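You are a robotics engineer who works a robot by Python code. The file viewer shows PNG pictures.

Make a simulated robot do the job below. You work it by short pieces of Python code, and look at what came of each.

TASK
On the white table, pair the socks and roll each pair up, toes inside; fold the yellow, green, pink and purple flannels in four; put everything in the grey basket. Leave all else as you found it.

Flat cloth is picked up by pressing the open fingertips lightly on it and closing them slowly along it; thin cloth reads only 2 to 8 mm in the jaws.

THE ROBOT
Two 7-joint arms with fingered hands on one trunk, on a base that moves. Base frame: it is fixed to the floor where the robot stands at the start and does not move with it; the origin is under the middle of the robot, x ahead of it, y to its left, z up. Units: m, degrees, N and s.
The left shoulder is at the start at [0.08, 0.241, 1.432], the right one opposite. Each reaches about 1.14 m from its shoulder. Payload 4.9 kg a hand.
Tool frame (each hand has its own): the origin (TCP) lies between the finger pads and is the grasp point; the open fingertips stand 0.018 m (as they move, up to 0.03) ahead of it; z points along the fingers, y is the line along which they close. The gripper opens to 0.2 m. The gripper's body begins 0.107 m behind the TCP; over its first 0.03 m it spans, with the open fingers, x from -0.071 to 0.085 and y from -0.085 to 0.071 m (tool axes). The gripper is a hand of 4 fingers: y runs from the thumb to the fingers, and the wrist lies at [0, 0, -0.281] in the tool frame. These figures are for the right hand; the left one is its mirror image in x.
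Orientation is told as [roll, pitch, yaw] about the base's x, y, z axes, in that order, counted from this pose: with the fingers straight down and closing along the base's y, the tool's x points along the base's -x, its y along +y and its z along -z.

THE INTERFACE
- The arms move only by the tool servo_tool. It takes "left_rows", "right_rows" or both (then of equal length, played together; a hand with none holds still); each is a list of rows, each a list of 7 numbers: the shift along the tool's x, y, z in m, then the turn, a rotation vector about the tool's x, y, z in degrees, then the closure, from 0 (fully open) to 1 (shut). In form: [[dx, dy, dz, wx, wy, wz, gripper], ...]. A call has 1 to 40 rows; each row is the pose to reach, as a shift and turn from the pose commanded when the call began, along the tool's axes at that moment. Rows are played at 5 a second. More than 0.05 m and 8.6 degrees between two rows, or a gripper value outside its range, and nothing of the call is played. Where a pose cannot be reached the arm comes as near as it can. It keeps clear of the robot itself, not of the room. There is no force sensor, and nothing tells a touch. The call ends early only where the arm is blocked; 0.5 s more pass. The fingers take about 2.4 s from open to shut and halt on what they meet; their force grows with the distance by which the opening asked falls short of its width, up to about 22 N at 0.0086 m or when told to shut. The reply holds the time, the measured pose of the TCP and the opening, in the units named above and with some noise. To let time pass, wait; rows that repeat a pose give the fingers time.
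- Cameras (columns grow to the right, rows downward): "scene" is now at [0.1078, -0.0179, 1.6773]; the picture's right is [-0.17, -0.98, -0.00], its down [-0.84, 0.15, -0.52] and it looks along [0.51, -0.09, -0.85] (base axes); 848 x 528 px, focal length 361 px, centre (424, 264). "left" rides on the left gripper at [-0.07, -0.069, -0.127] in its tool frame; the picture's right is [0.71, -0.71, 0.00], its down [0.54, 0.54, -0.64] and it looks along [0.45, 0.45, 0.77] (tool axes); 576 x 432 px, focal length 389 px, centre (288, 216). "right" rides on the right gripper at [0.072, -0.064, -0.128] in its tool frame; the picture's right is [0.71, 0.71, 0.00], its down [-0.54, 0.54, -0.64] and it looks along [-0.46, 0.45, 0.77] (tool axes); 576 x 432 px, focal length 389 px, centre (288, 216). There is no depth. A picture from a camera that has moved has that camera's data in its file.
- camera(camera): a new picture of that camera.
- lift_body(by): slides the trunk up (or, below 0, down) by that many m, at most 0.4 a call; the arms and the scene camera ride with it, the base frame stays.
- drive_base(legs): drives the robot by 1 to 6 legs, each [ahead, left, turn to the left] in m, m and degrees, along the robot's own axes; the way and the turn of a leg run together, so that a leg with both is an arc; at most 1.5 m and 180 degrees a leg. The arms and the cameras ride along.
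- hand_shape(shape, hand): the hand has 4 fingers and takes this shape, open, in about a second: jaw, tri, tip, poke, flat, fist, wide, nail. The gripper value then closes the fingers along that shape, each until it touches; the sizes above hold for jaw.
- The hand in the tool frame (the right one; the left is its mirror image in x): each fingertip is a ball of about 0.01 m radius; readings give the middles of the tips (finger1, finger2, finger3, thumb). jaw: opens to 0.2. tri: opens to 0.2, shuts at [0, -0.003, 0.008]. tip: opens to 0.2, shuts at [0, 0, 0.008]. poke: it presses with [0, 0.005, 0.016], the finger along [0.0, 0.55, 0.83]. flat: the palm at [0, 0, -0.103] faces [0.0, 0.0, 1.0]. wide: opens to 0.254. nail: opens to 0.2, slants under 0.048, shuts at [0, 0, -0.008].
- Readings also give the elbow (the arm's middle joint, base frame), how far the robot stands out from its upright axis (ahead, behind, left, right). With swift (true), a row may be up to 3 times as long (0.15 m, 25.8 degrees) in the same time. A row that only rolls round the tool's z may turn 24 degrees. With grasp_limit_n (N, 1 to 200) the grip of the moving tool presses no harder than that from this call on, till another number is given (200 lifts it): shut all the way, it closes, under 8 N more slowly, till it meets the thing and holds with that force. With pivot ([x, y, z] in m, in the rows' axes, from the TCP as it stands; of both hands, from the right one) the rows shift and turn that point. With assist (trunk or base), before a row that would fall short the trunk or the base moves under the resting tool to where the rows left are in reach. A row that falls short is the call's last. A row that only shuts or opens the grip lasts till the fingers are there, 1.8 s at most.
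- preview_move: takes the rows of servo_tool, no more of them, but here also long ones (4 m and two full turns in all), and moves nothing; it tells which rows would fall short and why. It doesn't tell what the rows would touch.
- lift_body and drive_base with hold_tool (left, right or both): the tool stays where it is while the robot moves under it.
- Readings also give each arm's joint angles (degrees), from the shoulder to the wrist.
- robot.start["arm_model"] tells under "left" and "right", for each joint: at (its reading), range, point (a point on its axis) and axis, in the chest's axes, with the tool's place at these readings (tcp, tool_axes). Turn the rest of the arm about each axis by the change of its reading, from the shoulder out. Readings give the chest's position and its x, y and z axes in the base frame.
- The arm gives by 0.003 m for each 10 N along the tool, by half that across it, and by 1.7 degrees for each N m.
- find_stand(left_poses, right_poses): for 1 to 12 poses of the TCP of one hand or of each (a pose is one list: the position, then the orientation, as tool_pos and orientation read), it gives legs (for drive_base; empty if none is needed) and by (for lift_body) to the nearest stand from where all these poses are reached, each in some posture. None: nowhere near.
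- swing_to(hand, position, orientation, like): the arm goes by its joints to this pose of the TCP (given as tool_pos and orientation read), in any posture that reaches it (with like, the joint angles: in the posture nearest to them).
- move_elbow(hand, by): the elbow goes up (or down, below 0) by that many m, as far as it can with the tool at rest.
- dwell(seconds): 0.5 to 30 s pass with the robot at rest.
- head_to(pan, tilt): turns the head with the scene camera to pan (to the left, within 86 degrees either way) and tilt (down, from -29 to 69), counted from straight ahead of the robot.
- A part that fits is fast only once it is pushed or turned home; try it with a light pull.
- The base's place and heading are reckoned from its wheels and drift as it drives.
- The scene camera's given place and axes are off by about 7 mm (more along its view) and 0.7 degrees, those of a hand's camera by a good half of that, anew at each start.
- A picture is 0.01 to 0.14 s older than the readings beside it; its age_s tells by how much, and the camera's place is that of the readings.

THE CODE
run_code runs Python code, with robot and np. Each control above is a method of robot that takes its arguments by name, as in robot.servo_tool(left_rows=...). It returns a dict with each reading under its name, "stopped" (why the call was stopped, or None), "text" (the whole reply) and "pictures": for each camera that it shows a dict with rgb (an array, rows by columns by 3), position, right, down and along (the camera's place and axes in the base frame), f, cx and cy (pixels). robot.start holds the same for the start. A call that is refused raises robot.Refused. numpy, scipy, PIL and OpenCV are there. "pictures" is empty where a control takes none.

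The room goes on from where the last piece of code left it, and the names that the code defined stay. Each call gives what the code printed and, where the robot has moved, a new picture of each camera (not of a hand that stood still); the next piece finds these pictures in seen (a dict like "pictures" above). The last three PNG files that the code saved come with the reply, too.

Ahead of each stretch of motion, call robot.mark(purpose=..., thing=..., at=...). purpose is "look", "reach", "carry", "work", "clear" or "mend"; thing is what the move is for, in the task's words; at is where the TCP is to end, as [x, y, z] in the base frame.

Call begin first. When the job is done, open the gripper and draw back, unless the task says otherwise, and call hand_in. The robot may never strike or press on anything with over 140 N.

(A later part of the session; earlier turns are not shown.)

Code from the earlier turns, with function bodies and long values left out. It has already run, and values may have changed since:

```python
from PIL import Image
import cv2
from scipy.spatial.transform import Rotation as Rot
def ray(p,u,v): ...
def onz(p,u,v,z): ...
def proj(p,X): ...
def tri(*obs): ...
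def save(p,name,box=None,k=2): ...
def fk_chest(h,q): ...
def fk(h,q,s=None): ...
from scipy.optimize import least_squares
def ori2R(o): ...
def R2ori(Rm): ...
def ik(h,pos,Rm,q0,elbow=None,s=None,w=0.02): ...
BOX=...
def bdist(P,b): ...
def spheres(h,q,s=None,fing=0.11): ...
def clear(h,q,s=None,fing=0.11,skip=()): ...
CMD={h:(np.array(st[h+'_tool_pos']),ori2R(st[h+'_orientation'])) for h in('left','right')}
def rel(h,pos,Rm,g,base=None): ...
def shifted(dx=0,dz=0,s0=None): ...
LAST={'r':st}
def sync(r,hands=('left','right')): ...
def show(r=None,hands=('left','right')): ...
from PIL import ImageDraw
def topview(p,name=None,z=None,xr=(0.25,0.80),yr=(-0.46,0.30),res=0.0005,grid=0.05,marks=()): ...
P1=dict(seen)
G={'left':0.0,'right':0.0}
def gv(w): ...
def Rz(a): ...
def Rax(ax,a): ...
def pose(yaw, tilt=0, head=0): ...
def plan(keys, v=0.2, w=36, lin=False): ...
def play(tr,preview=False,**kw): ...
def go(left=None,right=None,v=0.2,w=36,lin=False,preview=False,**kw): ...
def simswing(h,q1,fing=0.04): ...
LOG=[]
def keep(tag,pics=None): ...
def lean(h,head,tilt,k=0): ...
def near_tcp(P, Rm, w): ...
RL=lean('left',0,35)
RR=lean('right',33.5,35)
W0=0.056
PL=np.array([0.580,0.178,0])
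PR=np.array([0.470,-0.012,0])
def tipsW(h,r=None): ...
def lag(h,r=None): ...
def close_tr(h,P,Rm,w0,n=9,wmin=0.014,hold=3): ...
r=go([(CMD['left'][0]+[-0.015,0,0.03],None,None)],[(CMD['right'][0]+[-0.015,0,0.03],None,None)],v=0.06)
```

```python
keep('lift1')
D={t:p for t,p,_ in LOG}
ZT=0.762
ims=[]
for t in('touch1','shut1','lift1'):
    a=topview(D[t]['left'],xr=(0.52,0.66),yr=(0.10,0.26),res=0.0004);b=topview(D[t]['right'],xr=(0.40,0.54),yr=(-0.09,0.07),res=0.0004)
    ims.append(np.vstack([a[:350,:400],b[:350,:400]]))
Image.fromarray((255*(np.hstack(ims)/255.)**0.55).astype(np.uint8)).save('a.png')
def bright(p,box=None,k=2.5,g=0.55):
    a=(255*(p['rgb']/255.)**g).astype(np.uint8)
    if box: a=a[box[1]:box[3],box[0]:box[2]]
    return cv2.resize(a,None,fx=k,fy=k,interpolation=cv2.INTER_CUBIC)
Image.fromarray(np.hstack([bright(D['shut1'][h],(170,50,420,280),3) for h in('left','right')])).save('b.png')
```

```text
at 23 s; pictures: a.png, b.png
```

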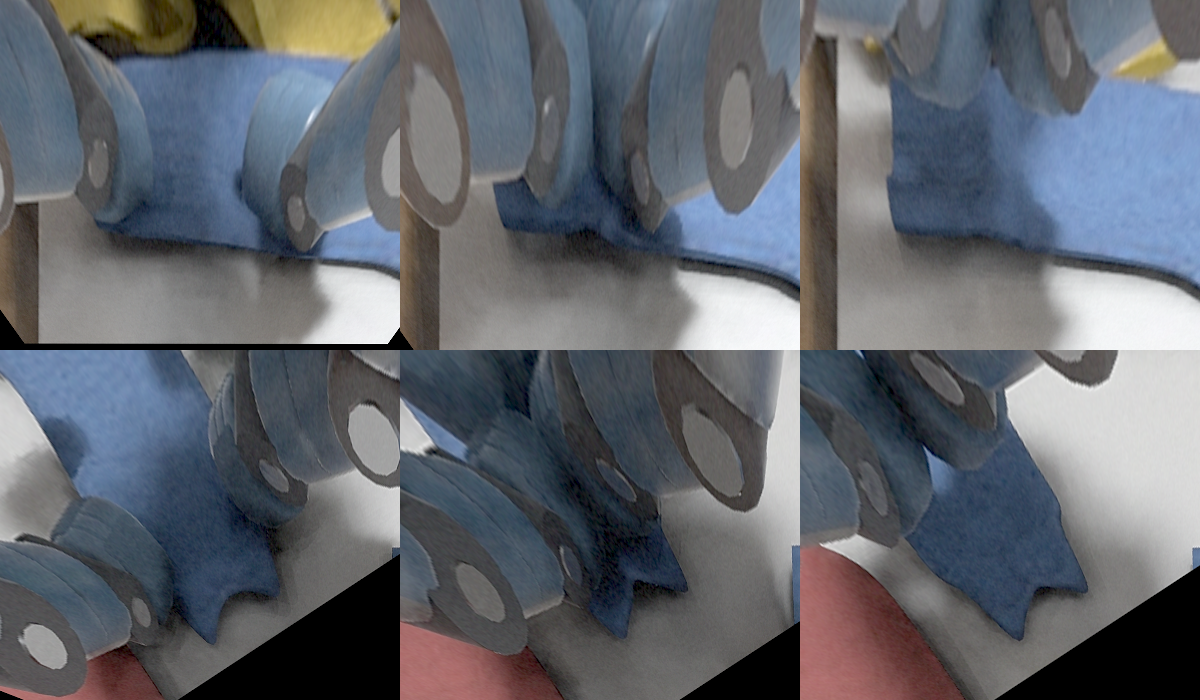

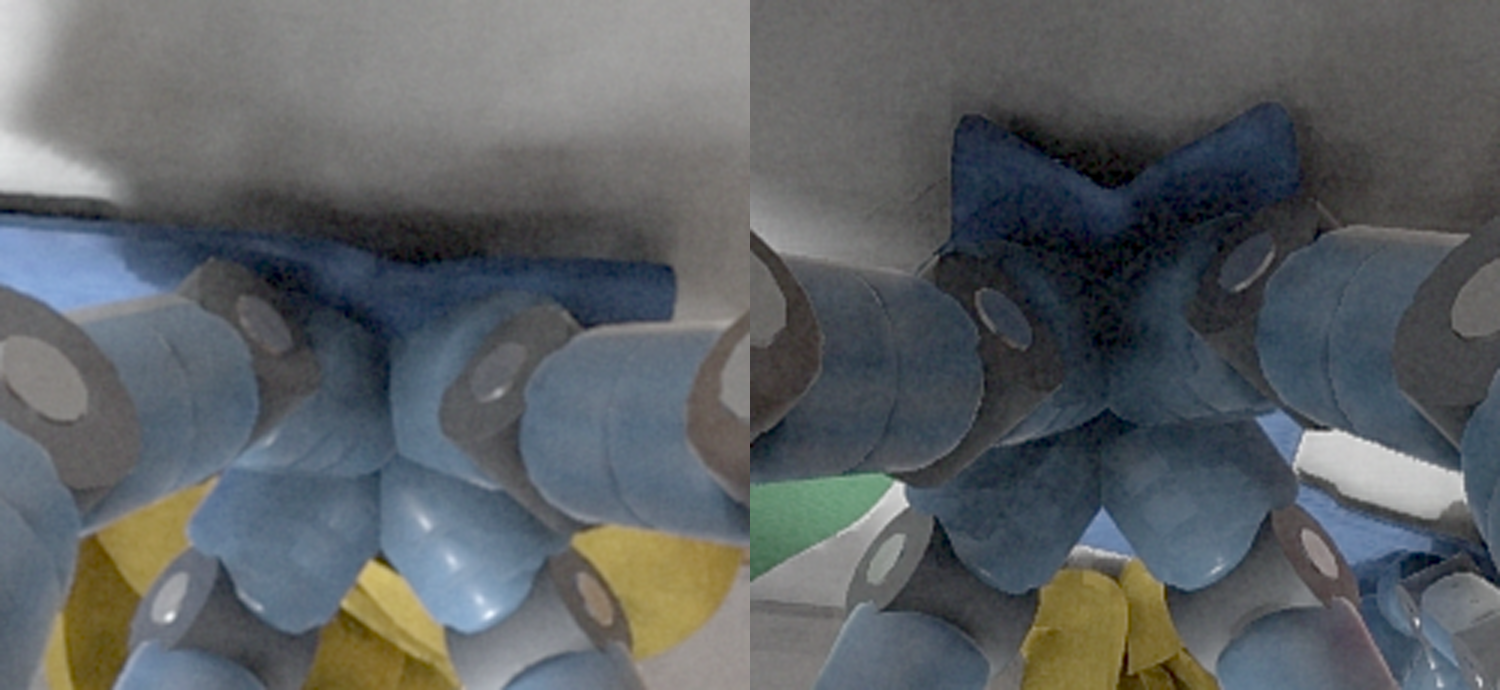

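```python
robot.mark(purpose='mend',thing='blue sock',at=[0.43,-0.03,0.84])
W1=0.08;PL=np.array([0.578,0.170,0])
r=go([(near_tcp(PL+[0,0,0.79],RL,W1),RL,gv(W1))],[((0.43,-0.03,0.84),pose(-56.5),gv(0.15))])
r=robot.hand_shape(shape='tip',hand='right');sync(r,());G['right']=0.0
show();print(r['right_fingertips'])
```

```text
t 26.2 stopped None
left [0.6018, 0.1712, 0.8169] [26.4, 23.8, -129.4] open 0.0785 q [-64.6, 26.4, 78.9, 92.5, -15.3, -63.5, -63.4] elb [0.034, 0.072, 1.035]
right [0.4297, -0.0283, 0.8405] [0.0, 0.0, -56.4] open 0.1937 q [32.3, 46.8, -90.5, 96.0, 46.6, -93.6, 28.8] elb [0.206, -0.38, 1.125]
[[0.1422, -0.0004, -0.0098], [-0.0006, 0.1095, 0.0076], [-0.1411, 0.0006, -0.0091], [0.0004, -0.1084, 0.0089]]
at 26 s; pictures: scene, right, left
```

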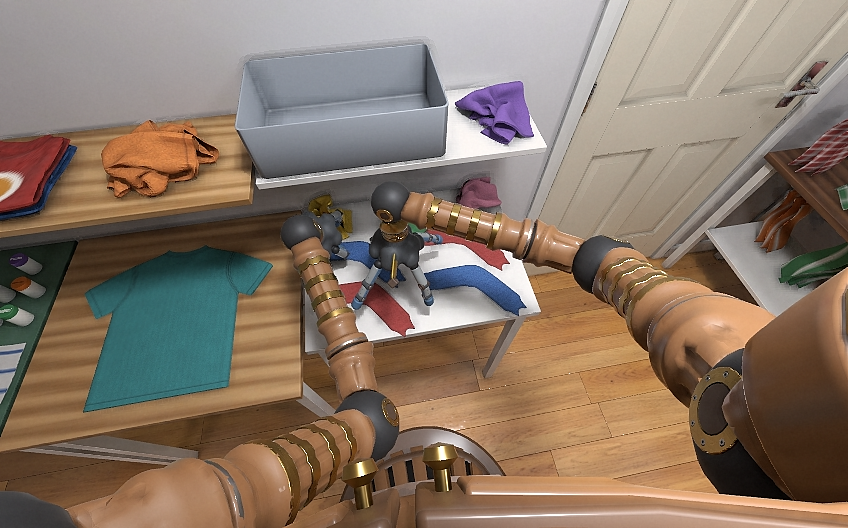

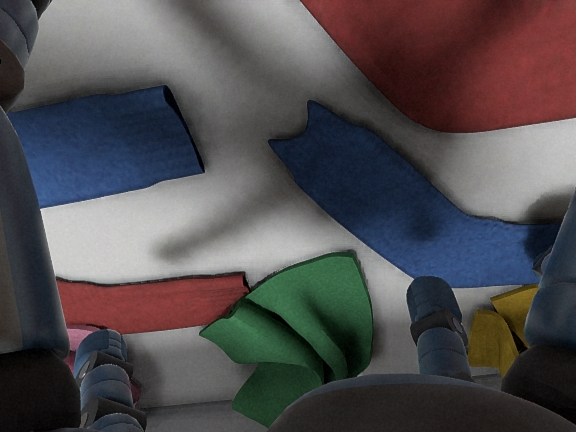

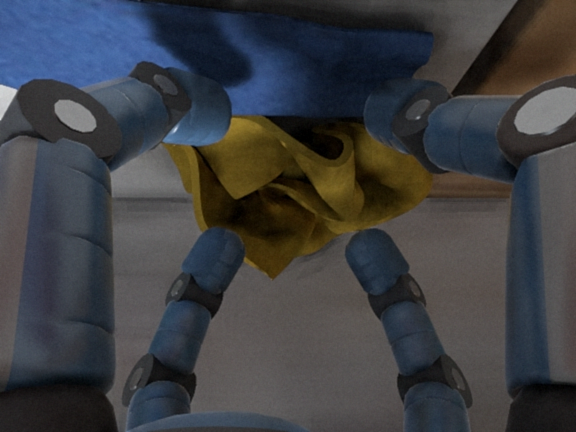

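```python
keep('tip_hover')
PR=np.array([0.476,-0.008,0])
robot.mark(purpose='mend',thing='blue sock',at=[0.476,-0.008,0.778])
r=go([(near_tcp(PL+[0,0,0.78],RL,W1),RL,gv(W1)),(near_tcp(PL+[0,0,0.768],RL,W1),RL,gv(W1))],[((0.468,-0.012,0.795),None,gv(0.042)),(PR+[0,0,0.7775],None,None,0.6)])
for h in('left','right'): print(h,lag(h),tipsW(h)[:,2],r[h+'_opening'])
keep('touch2',r['pictures'])
tl=[(near_tcp(PL+[0,0,0.768],RL,w),RL,gv(w)) for w in np.linspace(W1,0.04,11)[1:]]
tr=[(PR+[0,0,0.7775],pose(-56.5),gv(w)) for w in np.linspace(0.042,0.018,11)[1:]]
r=play({'left':tl,'right':tr})
for h in('left','right'): print(h,lag(h),tipsW(h)[:,2],r[h+'_opening'],r[h+'_fingertips'])
```

```text
left [-0.8728  1.5     2.8678] [0.7725 0.8108 0.8107 0.7728] 0.0789
right [-1.   1.2 -0.1] [0.7861 0.7755 0.7852 0.773 ] 0.0416
left [-0.4882  1.2     0.5794] [0.775  0.7915 0.7921 0.7733] 0.0399 [[-0.0211, 0.0001, 0.0046], [-0.0003, 0.0207, 0.005], [0.022, -0.0005, 0.0048], [-0.0003, -0.0246, 0.0048]]
right [-0.9  1.4  1.6] [0.7916 0.7727 0.7886 0.7726] 0.0178 [[0.1441, 0.0001, -0.0125], [0.0003, 0.0154, 0.0064], [-0.1412, 0.0001, -0.0095], [0.0002, -0.0167, 0.0065]]
at 32 s; pictures: scene, right, left
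```

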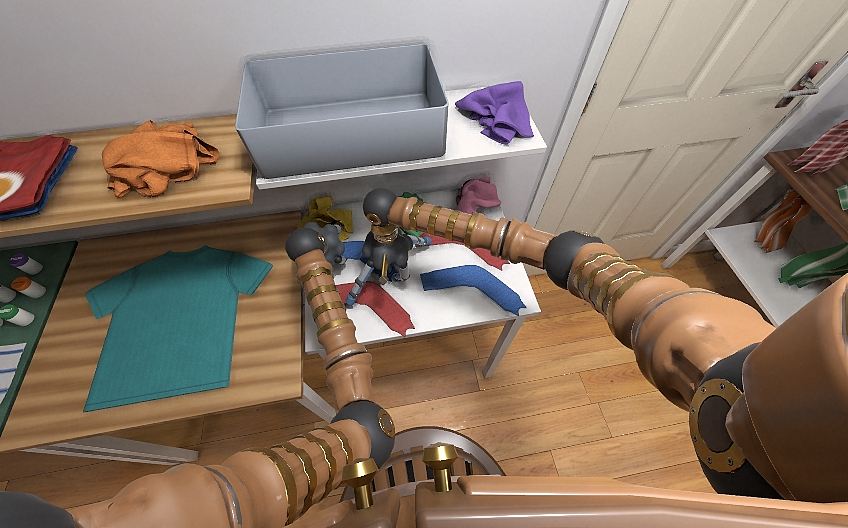

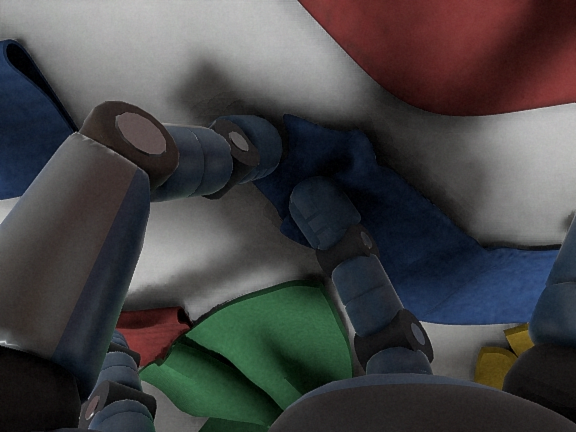

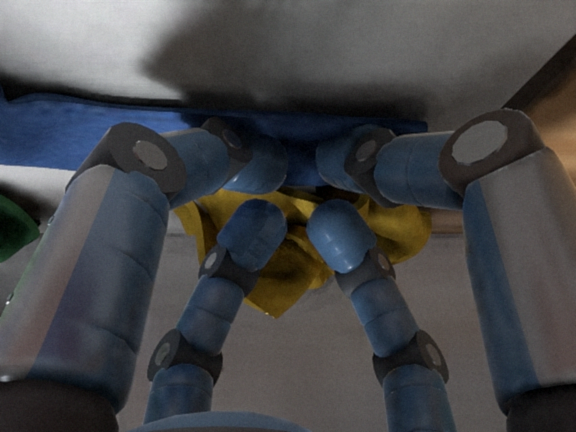

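```python
keep('half2')
D={t:p for t,p,_ in LOG}
Image.fromarray(np.vstack([np.hstack([bright(D[t]['left'],(130,50,470,250),2.2) for t in('touch2','half2')]),np.hstack([bright(D[t]['right'],(130,70,470,270),2.2) for t in('touch2','half2')])])).save('b.png')
```

```text
at 32 s; pictures: b.png
```

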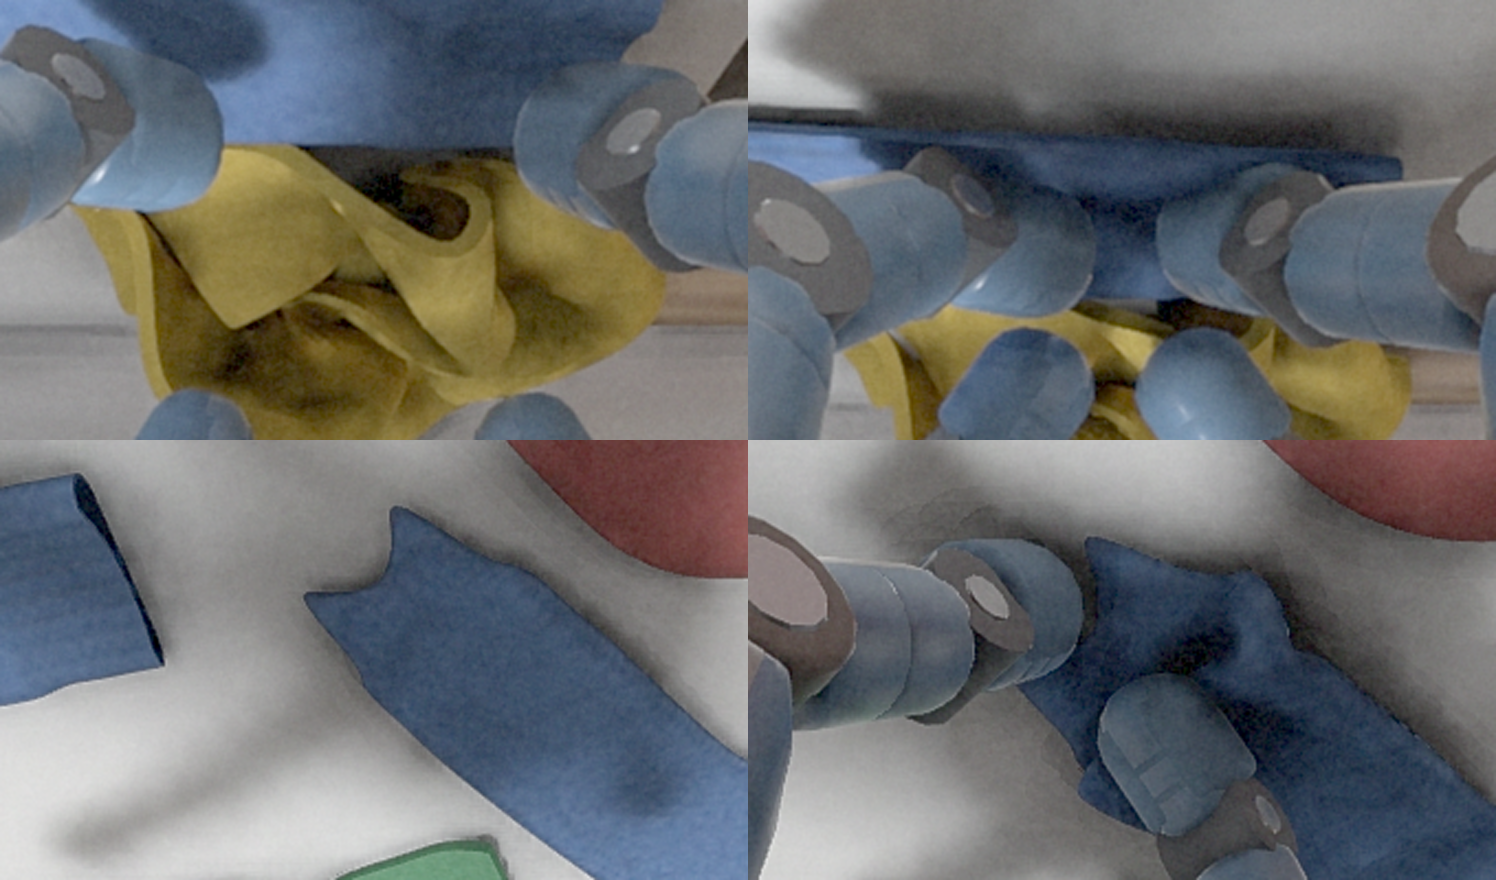

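```python
robot.mark(purpose='reach',thing='blue sock',at=[0.476,-0.008,0.778])
r=play({'right':[(PR+[0,0,0.7775],pose(-56.5),gv(w)) for w in (0.015,0.012,0.009,0.006,0.003,0,0,0)]})
print(lag('right'),tipsW('right')[:,2],r['right_opening'],r['right_fingertips'])
robot.mark(purpose='carry',thing='blue sock',at=[0.42,-0.02,0.88])
r=go([(CMD['left'][0]+[-0.02,0,0.025],None,gv(0.06),0.8),((0.42,0.27,0.85),lean('left',0,25),None)],[((0.462,-0.012,0.795),None,None,0.8),((0.42,-0.02,0.88),None,None)],v=0.15)
show();print(r['right_fingertips'])
```

```text
[-0.9  1.4  0.3] [0.7722 0.7741 0.7749 0.7739] 0.0106 [[0.1166, 0.0004, 0.0056], [0.0003, 0.0051, 0.0037], [-0.1265, -0.0004, 0.0029], [0.0003, -0.0082, 0.0039]]
t 38.1 stopped None
left [0.4199, 0.2705, 0.8508] [18.5, 17.5, -132.2] open 0.0604 q [-90.8, 24.4, 113.6, 119.3, -10.0, -85.8, -75.7] elb [-0.055, 0.07, 1.018]
right [0.4197, -0.019, 0.8809] [0.1, -0.1, -56.4] open 0.0 q [31.5, 48.3, -88.8, 100.4, 48.5, -97.6, 31.9] elb [0.216, -0.381, 1.135]
[[0.1158, -0.0005, 0.0063], [0.0, 0.0055, 0.0063], [-0.1168, 0.0003, 0.0057], [-0.0008, -0.0066, 0.0071]]
at 38 s; pictures: scene, right, left
```

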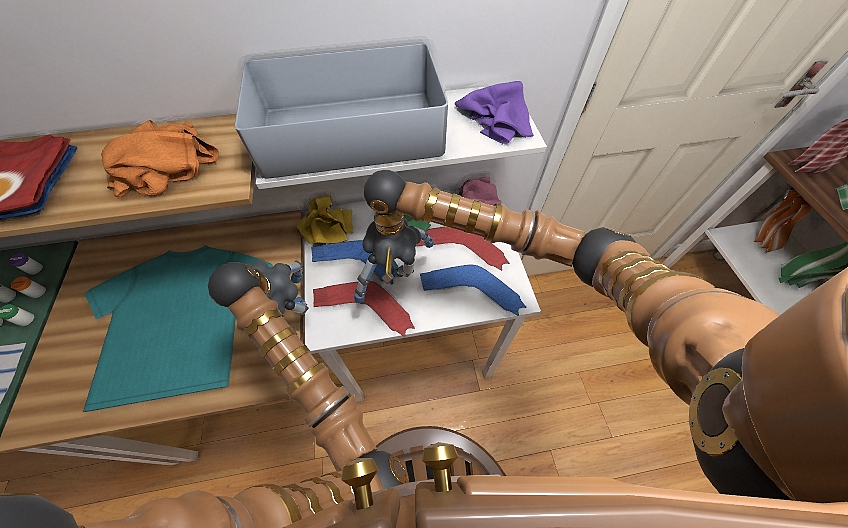

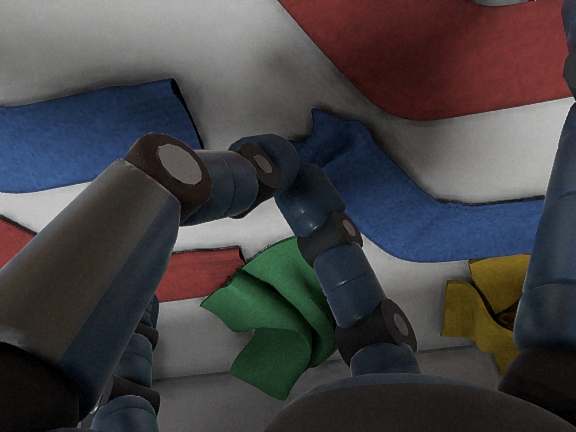

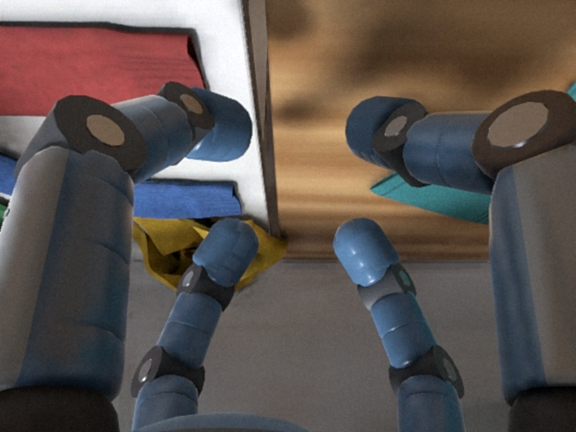

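```python
keep('fail2');D={t:p for t,p,_ in LOG}
def hsv(p): return cv2.cvtColor(cv2.GaussianBlur(np.ascontiguousarray(p['rgb']),(3,3),0),cv2.COLOR_RGB2HSV).astype(int)
def redmask(p):
    a=hsv(p);return ((a[...,0]<6)|(a[...,0]>174))&(a[...,1]>90)&(a[...,2]>30)
cols=[(255,0,0),(0,160,0),(0,0,255),(0,0,0),(255,0,255),(0,200,200),(200,150,0)]
def edges(p):
    m=redmask(p).astype(np.uint8);m=cv2.morphologyEx(m,cv2.MORPH_OPEN,np.ones((3,3)))
    cs,_=cv2.findContours(m,cv2.RETR_EXTERNAL,cv2.CHAIN_APPROX_NONE)
    cs=[c[:,0]+0.5 for c in cs if cv2.contourArea(c)>150]
    if not cs: return np.zeros((0,2))
    e=np.vstack(cs);H,W=m.shape
    return e[(e[:,0]>2)&(e[:,0]<W-2)&(e[:,1]>2)&(e[:,1]<H-2)]
def onzv(p,uv,z):
    d=np.array(p['along'])+np.outer((uv[:,0]-p['cx'])/p['f'],p['right'])+np.outer((uv[:,1]-p['cy'])/p['f'],p['down'])
    return np.array(p['position'])+d*((z-p['position'][2])/d[:,2])[:,None]
views=[('clear','scene'),('back','right'),('tip_hover','right'),('fail2','right'),('fail2','left'),('start','left'),('hover1','right')]
img=np.full((900,1400,3),255,np.uint8)
for (t,c),col in zip(views,cols):
    W=onzv(D[t][c],edges(D[t][c]),0.766)
    for x,y,_ in W:
        u,v=int((0.27-y)*2000),int((0.68-x)*2000)
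        if 0<=u<1400 and 0<=v<900: cv2.circle(img,(u,v),1,col,-1)
Image.fromarray(img).save('a.png')
```

```text
at 38 s; pictures: a.png
```

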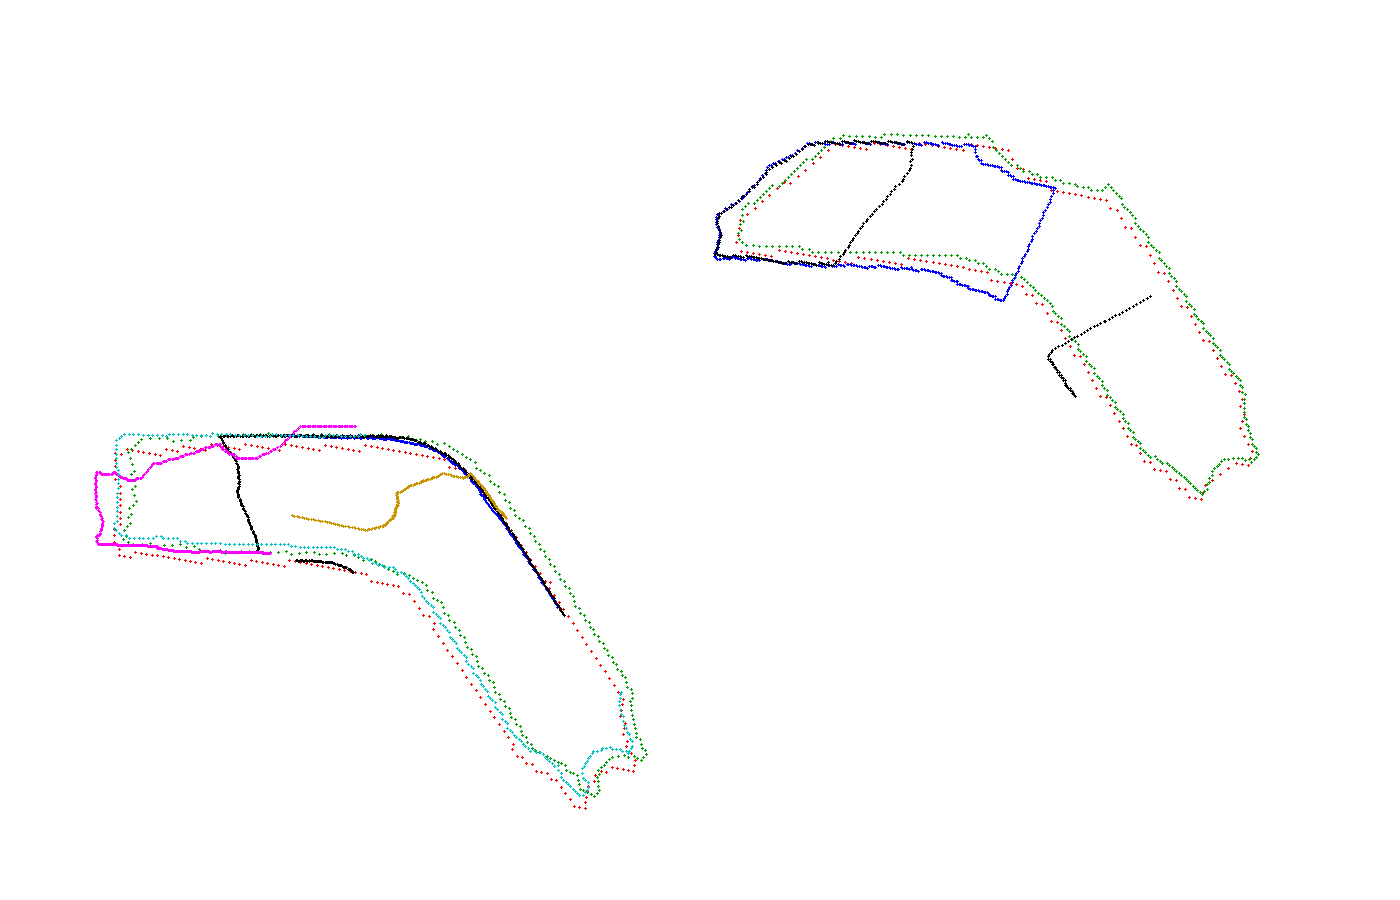

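```python
from scipy.spatial import cKDTree
CAL={c:np.zeros(6) for c in('scene','left','right')}
def corr(p,c,x=None):
    if p.get('cal'): return p
    x=CAL[c] if x is None else x
    A=np.array([p['right'],p['down'],p['along']]).T
    A2=A@Rot.from_rotvec(np.radians(x[3:])).as_matrix()
    q=dict(p);q['position']=np.array(p['position'])+A@x[:3];q['right'],q['down'],q['along']=A2.T;q['cal']=True
    return q
views=[('clear','scene'),('back','right'),('tip_hover','right'),('fail2','right'),('fail2','left'),('start','left'),('hover1','right'),('half2','right'),('lift1','right')]
E=[edges(D[t][c]) for t,c in views]
def dens(W):
    out=[W]
    d=np.linalg.norm(np.diff(W,axis=0),axis=1)<0.006
    for a in(0.2,0.4,0.6,0.8): out.append((W[:-1]*(1-a)+W[1:]*a)[d])
    return np.vstack(out)
cams=['scene','left','right']
def resid(x,sc):
    X={c:x[6*i:6*i+6] for i,c in enumerate(cams)}
    Ws=[onzv(corr(D[t][c],c,X[c]),e,0.766)[:,:2]+(x[18:20] if t=='start' else 0) for (t,c),e in zip(views,E)]
    out=[]
    for ref in(0,1):
        T=cKDTree(dens(Ws[ref]))
        for i,W in enumerate(Ws):
            if i<=ref: continue
            W=W[::max(1,len(W)//120)];d=T.query(W)[0];out.append(0.35*np.sqrt(np.log1p((d/sc)**2)+1e-9)*sc/0.002)
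    for c in cams: out.append(X[c]/(np.array([.005,.005,.008,.5,.5,.5]) if c=='scene' else np.array([.003,.003,.003,.35,.35,.35])))
    out.append(x[18:20]/0.003)
    return np.concatenate(out)
x=np.zeros(20);xs=np.array(([.003]*3+[.3]*3)*3+[.003]*2)
for sc in(0.008,0.004,0.002):
    x=least_squares(lambda y:resid(y*xs,sc),x/xs+1e-3,diff_step=None,max_nfev=40).x*xs;print(x)
for i,c in enumerate(cams): CAL[c]=x[6*i:6*i+6]
img=np.full((900,1400,3),255,np.uint8)
for (t,c),col,e in zip(views,cols+cols,E):
    for xx,y,_ in onzv(corr(D[t][c],c),e,0.766):
        u,v=int((0.27-y)*2000),int((0.68-xx)*2000)
        if 0<=u<1400 and 0<=v<900: cv2.circle(img,(u,v),1,col,-1)
Image.fromarray(img).save('a.png')
Sc=corr(D['clear']['scene'],'scene');Rc=corr(P1['right'],'right')
rr=[l for l in LOG if l[0]=='clear'][0][2]
print(proj(Sc,tipsW('left',rr)),proj(Sc,tipsW('right',rr)))
print('shelf corner top',tri((Sc,546,146),(Rc,236,115.5)),'bottom',tri((Sc,544.5,151.5),(Rc,237,109.5)))
```

```text
[ 0.0029 -0.005   0.0088  0.1153 -0.4284 -0.5056 -0.003   0.0026 -0.0038 -0.1611  0.2047 -0.0564 -0.0055  0.0026 -0.0026 -0.4385  0.5066 -0.5295  0.
 -0.0022]
[ 0.0021 -0.0033  0.0063  0.2124 -0.437  -0.4101 -0.002   0.0022 -0.0036 -0.1792  0.1078 -0.1106 -0.0041  0.0023 -0.0031 -0.4969  0.4204 -0.426   0.0001
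 -0.001 ]
[ 0.0005 -0.0026  0.0059  0.2454 -0.3818 -0.2596 -0.0015  0.0021 -0.0018 -0.1209  0.0188 -0.0978 -0.0031  0.0019 -0.0023 -0.4744  0.3442 -0.2167  0.0002
 -0.0004]
[[268.5429 293.4648]
 [266.1841 272.0114]
 [243.6374 274.8566]
 [245.7824 296.7806]] [[542.6349 275.6941]
 [534.9152 256.646 ]
 [556.5182 253.7325]
 [564.2738 271.8267]]
shelf corner top (array([ 0.5333, -0.3945,  1.1227]), [0.0037, 0.0037]) bottom (array([ 0.5333, -0.3949,  1.1078]), [0.003, 0.003])
at 38 s; pictures: a.png
```

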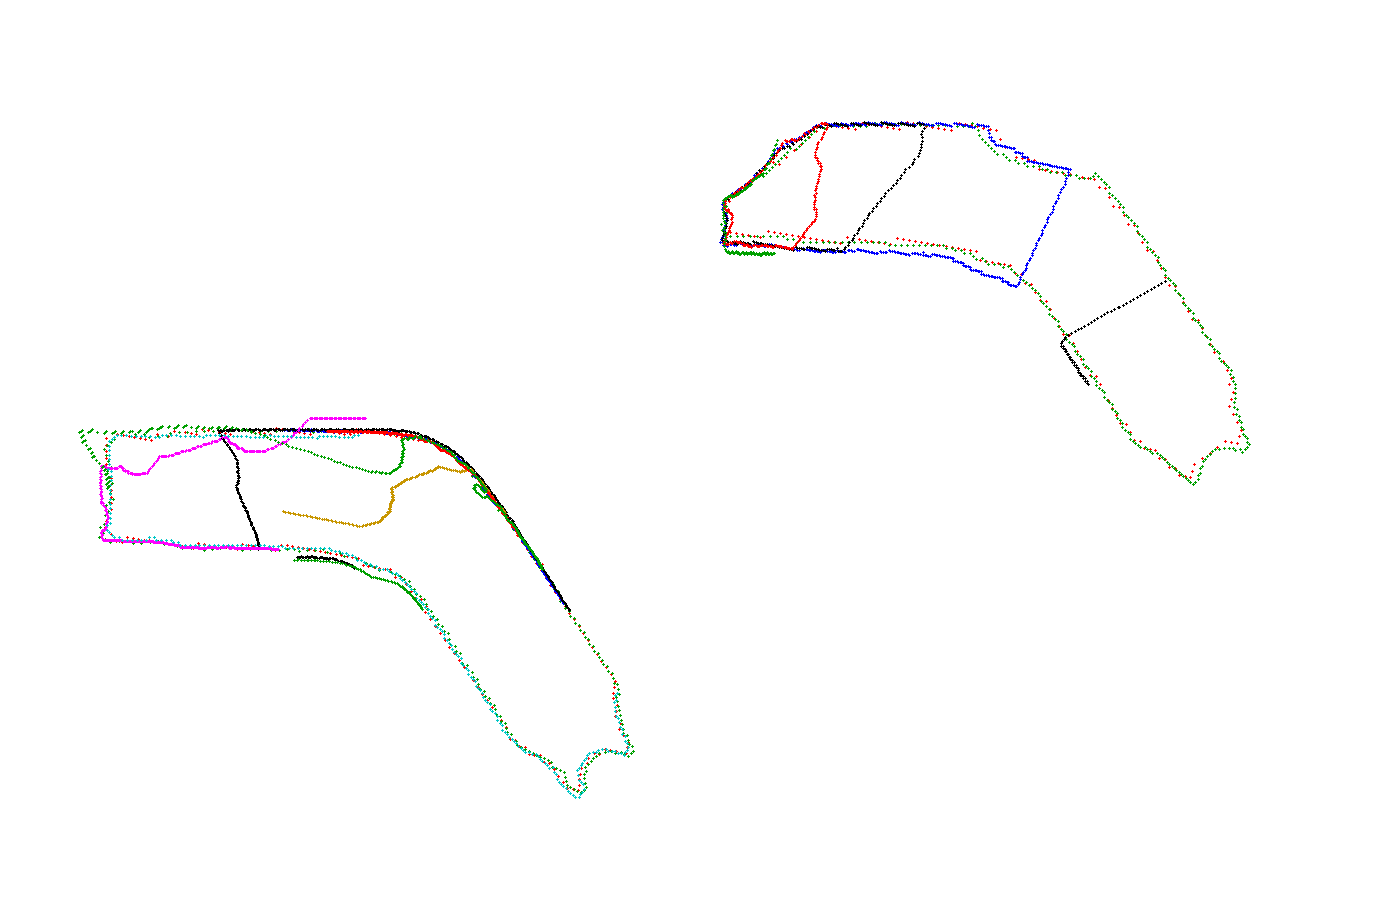

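```python
def keep(tag,pics=None):
    pics=pics or seen
    LOG.append((tag,{k:corr(v,k) for k,v in pics.items()},dict(LAST['r'])));D[tag]=LOG[-1][1];return D[tag]
def snap(tag,cams=('scene','left','right')):
    return keep(tag,{c:robot.camera(camera=c)['pictures'][c] for c in cams})
D={t:{k:corr(v,k) for k,v in p.items()} for t,p,_ in LOG}
ZT=0.766
BOX['shelf']=([0.528,-0.40,1.105],[0.78,0.245,1.125])
def br(p,g=0.6):
    q=dict(p);q['rgb']=(255*(p['rgb']/255.)**g).astype(np.uint8);return q
topview(br(D['fail2']['right']),'a.png',xr=(0.38,0.66),yr=(-0.16,0.16),res=0.0003,grid=0.02)
topview(br(D['half2']['right']),'b.png',xr=(0.42,0.56),yr=(-0.08,0.08),res=0.0003,grid=0.02,marks=[(0.476,-0.008)])
```

```text
at 38 s; pictures: a.png, b.png
```

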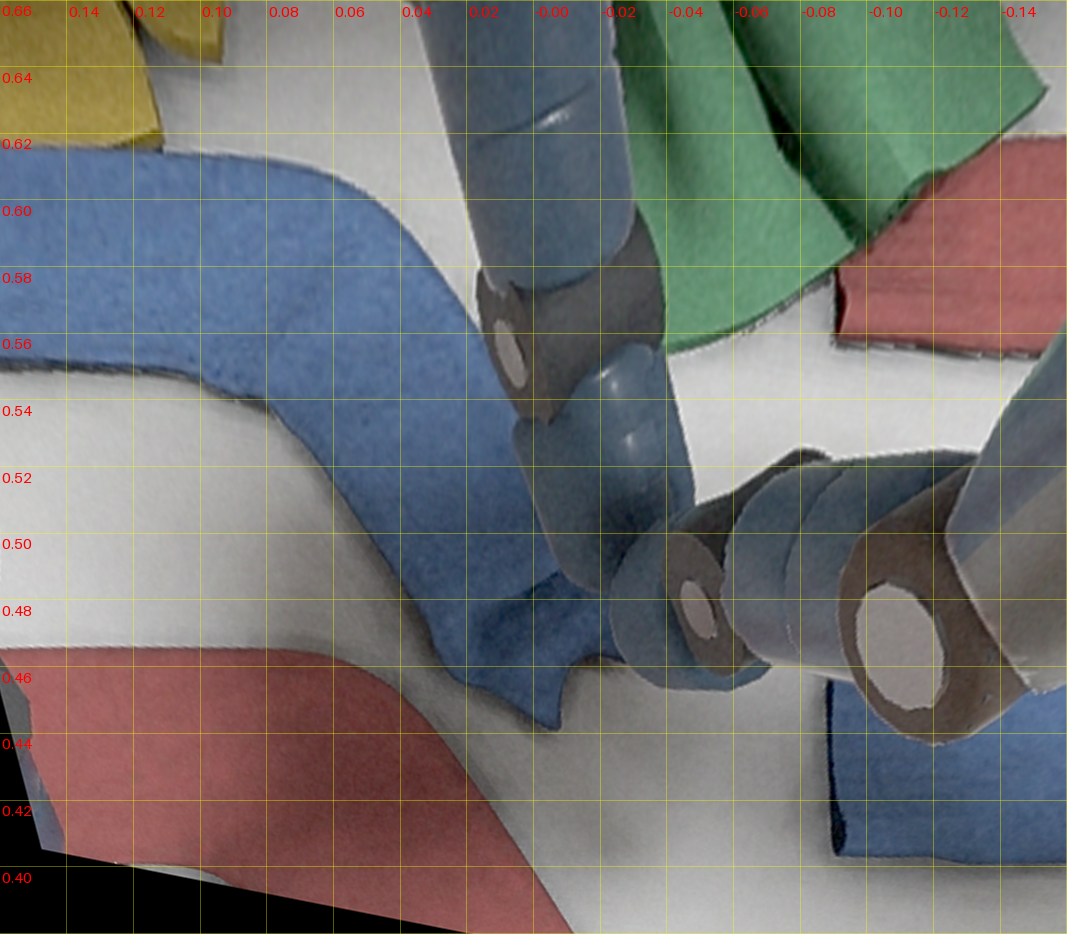

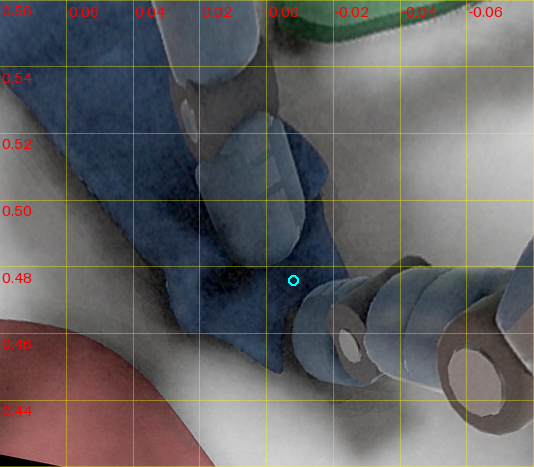

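```python
PR=np.array([0.495,0.009,0]);Rr=pose(-56.5)
robot.mark(purpose='mend',thing='blue sock',at=[0.495,0.009,0.777])
r=go(right=[((0.45,-0.015,0.815),None,gv(0.065)),((0.484,0.002,0.792),None,None),(PR+[0,0,0.777],None,None,0.6)],v=0.12)
def rep(h):
    r=LAST['r'];print(h,'lag',lag(h).round(1),'tipz',tipsW(h)[:,2],'open',r[h+'_opening'],r[h+'_fingertips'])
rep('right');snap('t3',('right',))
r=play({'right':[(PR+[0,0,0.777],Rr,gv(w)) for w in np.linspace(0.065,0.025,9)[1:]]},grasp_limit_n=8)
rep('right');snap('h3',('right',))
r=play({'right':[(PR+[0,0,0.777],Rr,gv(w)) for w in (0.02,0.015,0.01,0.005,0,0,0)]})
rep('right');snap('s3',('right',))
Image.fromarray(np.hstack([bright(D[t]['right'],(170,50,430,300),2.1) for t in('t3','h3','s3')])).save('b.png')
```

```text
right lag [-0.4  2.2  2.5] tipz [0.7921 0.7731 0.7927 0.7717] open 0.066 [[0.1458, -0.0007, -0.0126], [-0.0002, 0.0396, 0.0065], [-0.1455, 0.0008, -0.0132], [-0.0005, -0.0425, 0.0077]]
right lag [-0.7  1.2  0.2] tipz [0.7712 0.7741 0.7759 0.773 ] open 0.0333 [[0.1166, 0.0, 0.0062], [-0.0004, 0.0156, 0.0031], [-0.1295, -0.0004, 0.0011], [0.0002, -0.0192, 0.0042]]
right lag [-0.7  1.1  0.2] tipz [0.7714 0.7741 0.7756 0.772 ] open 0.0191 [[0.1166, 0.0, 0.0062], [0.0003, 0.0093, 0.0031], [-0.1295, -0.0004, 0.0011], [-0.0002, -0.0135, 0.0052]]
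at 45 s; pictures: scene, right, b.png
```

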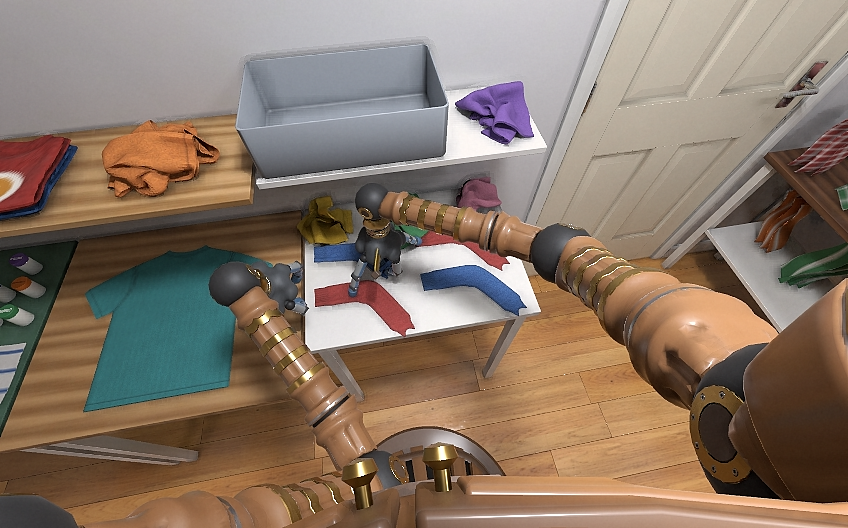

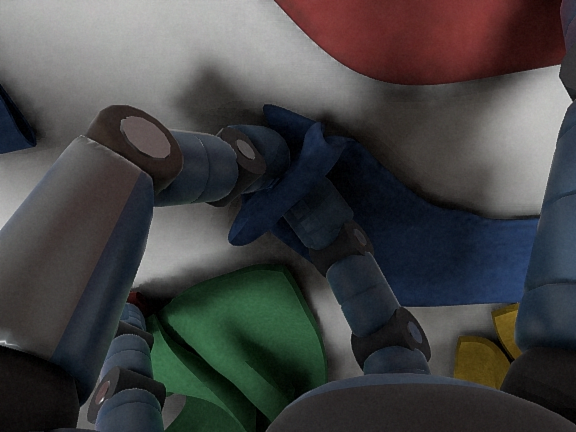

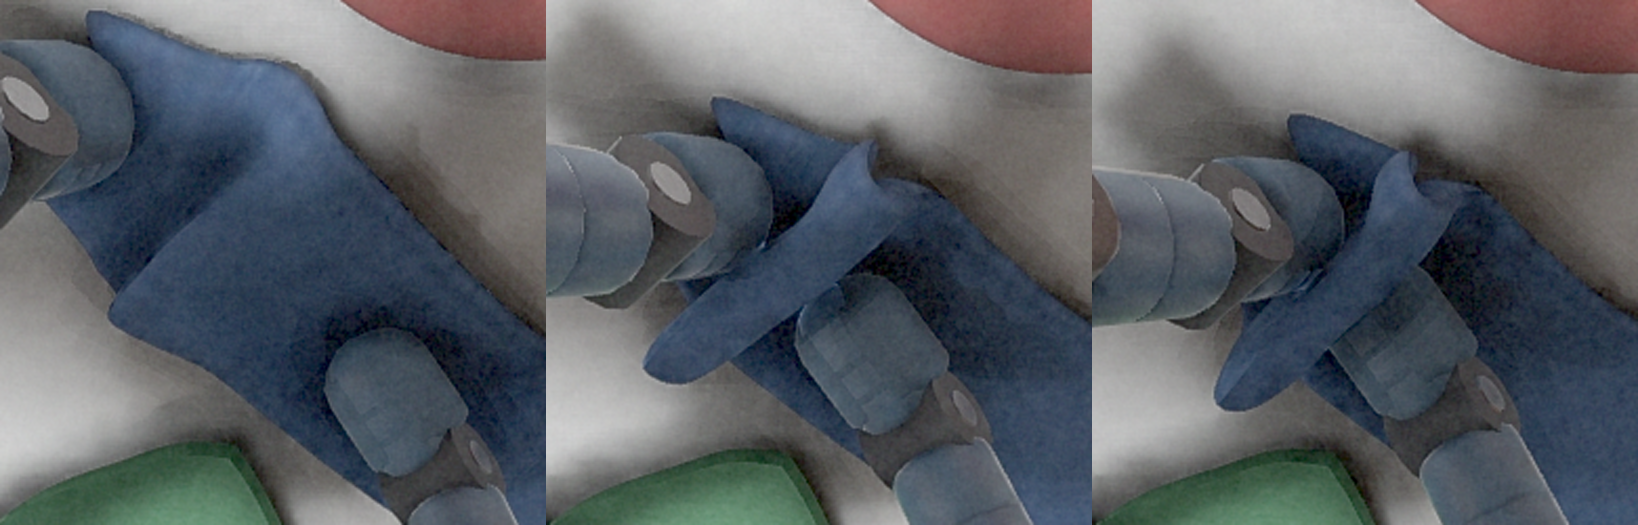

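```python
robot.mark(purpose='carry',thing='blue sock',at=[0.44,-0.01,0.86])
r=go(right=[((0.482,0.003,0.792),None,None,0.8),((0.44,-0.01,0.86),None,None)],v=0.1)
rep('right')
```

```text
right lag [-0.6  0.6 -0.1] tipz [0.8536 0.8568 0.8588 0.8564] open 0.0198 [[0.1163, -0.0001, 0.0063], [0.0003, 0.0093, 0.0031], [-0.1295, -0.0004, 0.0011], [-0.0001, -0.0127, 0.0035]]
at 48 s; pictures: scene, right
```

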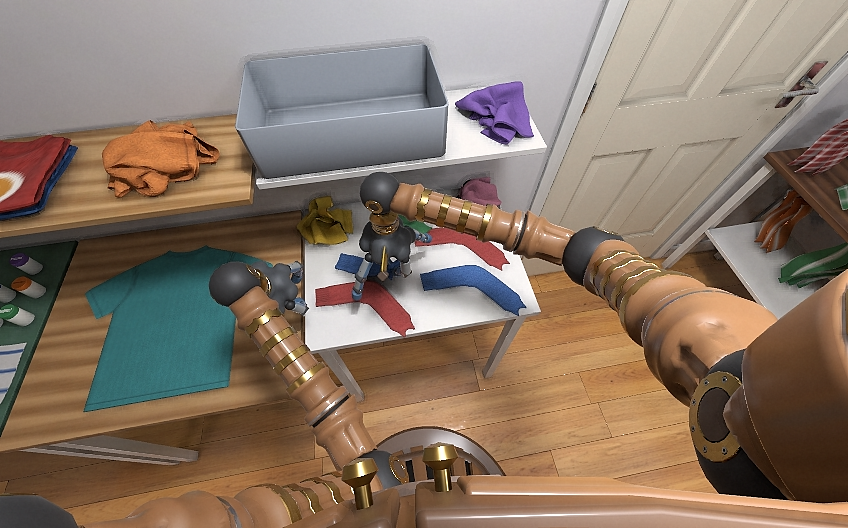

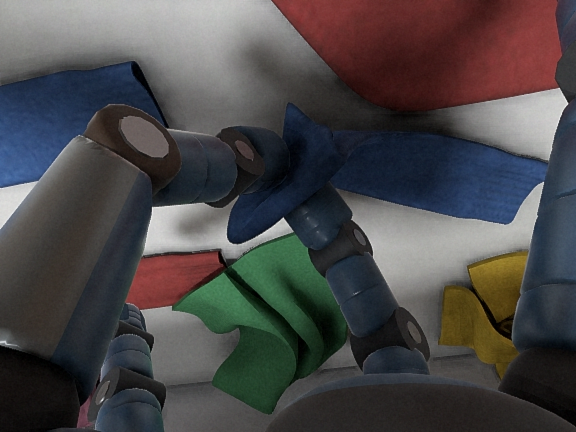

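```python
robot.mark(purpose='carry',thing='blue sock',at=[0.42,-0.11,1.04])
r=go(right=[((0.43,0.0,0.97),None,None),((0.425,-0.04,1.035),None,None),((0.42,-0.11,1.04),None,None)],v=0.14)
rep('right');P=snap('hang1')
save(P['scene'],'a.png',(280,130,560,360),4)
```

```text
right lag [-0.3  0.5  0.3] tipz [1.034  1.0372 1.0392 1.0368] open 0.0198 [[0.1163, -0.0001, 0.0063], [0.0003, 0.0093, 0.0031], [-0.1295, -0.0004, 0.0011], [-0.0001, -0.0127, 0.0035]]
at 51 s; pictures: scene, right, a.png
```

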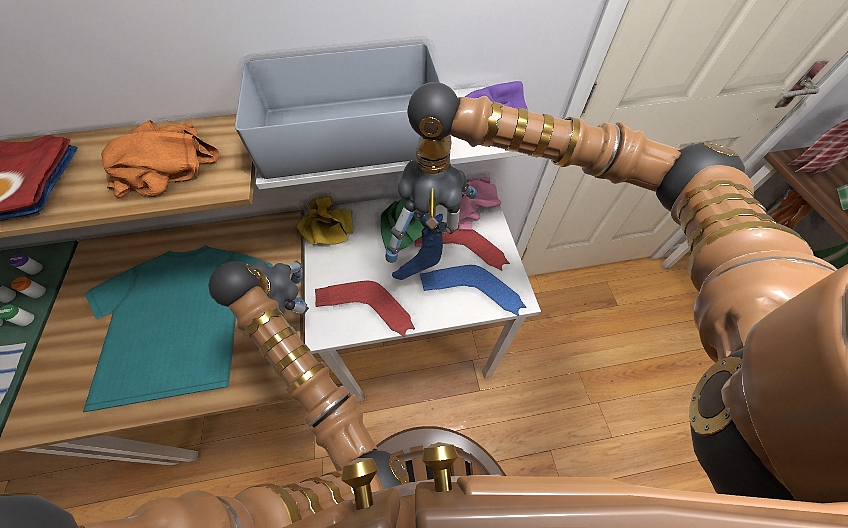

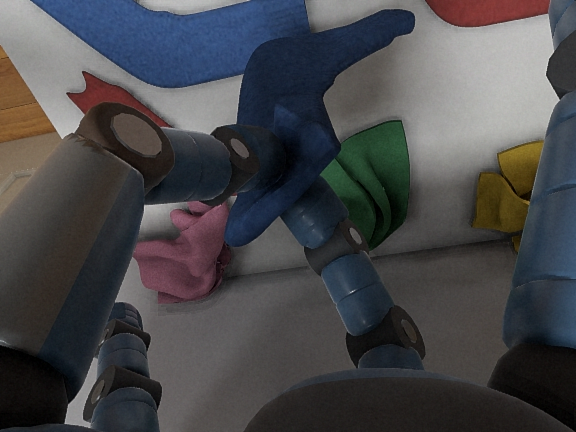

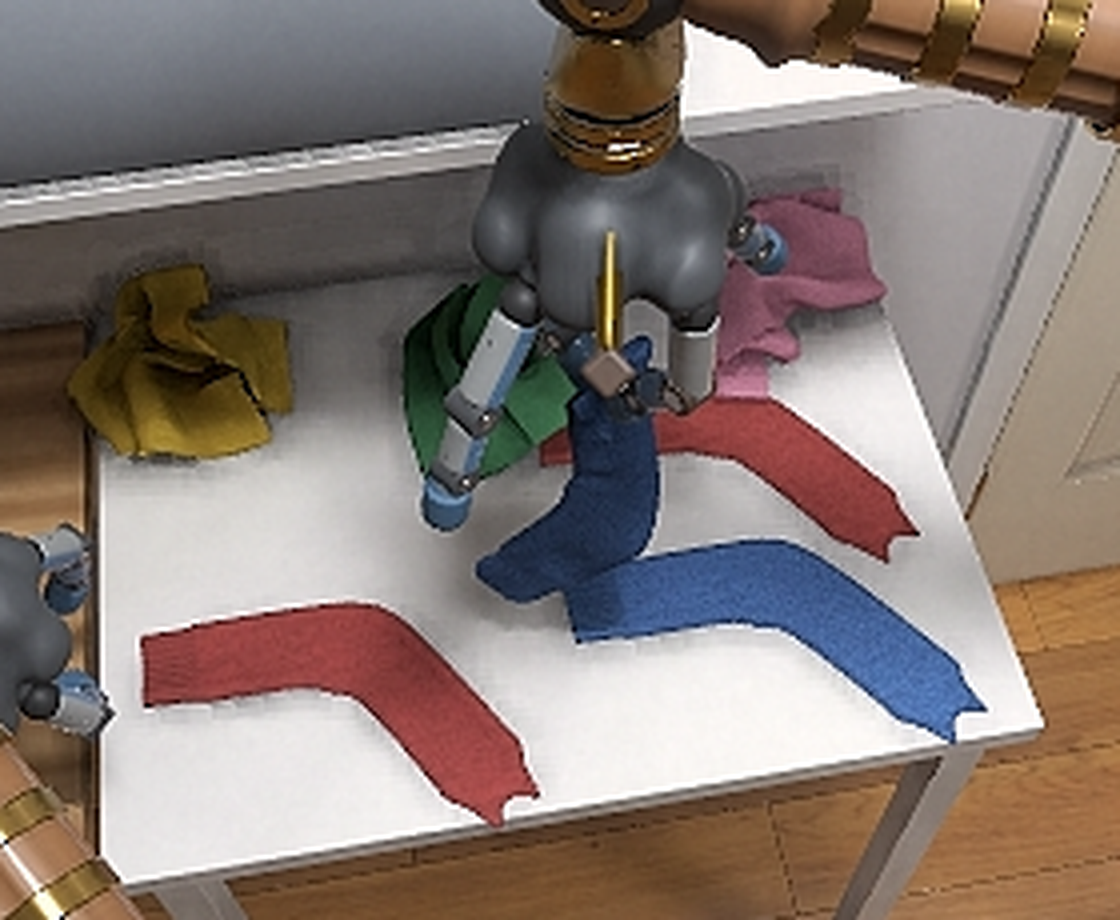

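```python
P=snap('hang1b')
def crop(p,box,k,g=0.7,step=20):
    a=bright(p,box,k,g);I=Image.fromarray(a);d=ImageDraw.Draw(I,'RGBA')
    for u in range((box[0]//step+1)*step,box[2],step):
        d.line([((u-box[0])*k,0),((u-box[0])*k,I.height)],fill=(255,255,0,60));d.text(((u-box[0])*k+2,0),str(u),fill=(255,0,0,255),font_size=13)
    for v in range((box[1]//step+1)*step,box[3],step):
        d.line([(0,(v-box[1])*k),(I.width,(v-box[1])*k)],fill=(255,255,0,60));d.text((0,(v-box[1])*k+1),str(v),fill=(255,0,0,255),font_size=13)
    return np.array(I)
def hcat(*ims):
    H=max(i.shape[0] for i in ims);return np.hstack([np.pad(i,((0,H-i.shape[0]),(0,4),(0,0))) for i in ims])
def out(a,name='a.png'): Image.fromarray(a).save(name)
out(hcat(crop(P['scene'],(370,200,480,310),6),crop(P['right'],(220,0,440,200),3.3)))
```

```text
at 54 s; pictures: a.png
```

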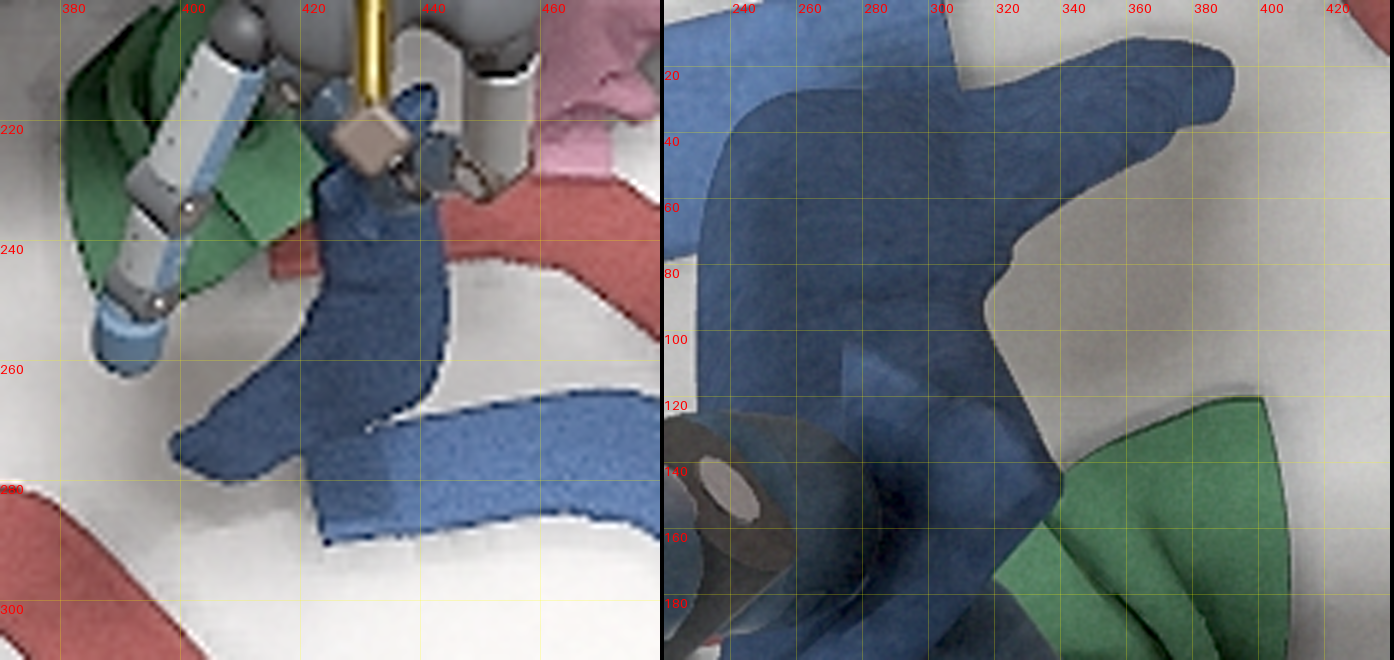

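```python
print(tri((P['scene'],398.5,274),(P['right'],392,30)),tri((P['scene'],408,280.5),(P['right'],365,12)))
print('heel',tri((P['scene'],441,265),(P['right'],240,33)),'inner',tri((P['scene'],420.5,255),(P['right'],326,73)))
for z in(0.78,0.80,0.82,0.84): print(z,onz(P['scene'],398.5,274,z),onz(P['right'],392,30,z),onz(P['scene'],408,280.5,z),onz(P['right'],365,12,z))
topview(P['scene'],'a.png',res=0.0006)
```

```text
(array([ 0.4278, -0.0267,  0.8433]), [0.0004, 0.0004]) (array([ 0.4126, -0.0472,  0.8308]), [0.0022, 0.0022])
heel (array([ 0.3851, -0.1302,  0.9298]), [0.0002, 0.0002]) inner (array([ 0.4123, -0.0847,  0.9445]), [0.0003, 0.0003])
0.78 [ 0.4652 -0.0272  0.78  ] [ 0.4474 -0.0147  0.78  ] [ 0.4395 -0.051   0.78  ] [ 0.4271 -0.0385  0.78  ]
0.8 [ 0.4535 -0.027   0.8   ] [ 0.4411 -0.0186  0.8   ] [ 0.4284 -0.0502  0.8   ] [ 0.4219 -0.0412  0.8   ]
0.82 [ 0.4418 -0.0267  0.82  ] [ 0.4349 -0.0225  0.82  ] [ 0.4173 -0.0494  0.82  ] [ 0.4167 -0.0439  0.82  ]
0.84 [ 0.4301 -0.0265  0.84  ] [ 0.4286 -0.0264  0.84  ] [ 0.4061 -0.0486  0.84  ] [ 0.4114 -0.0466  0.84  ]
at 54 s; pictures: a.png
```

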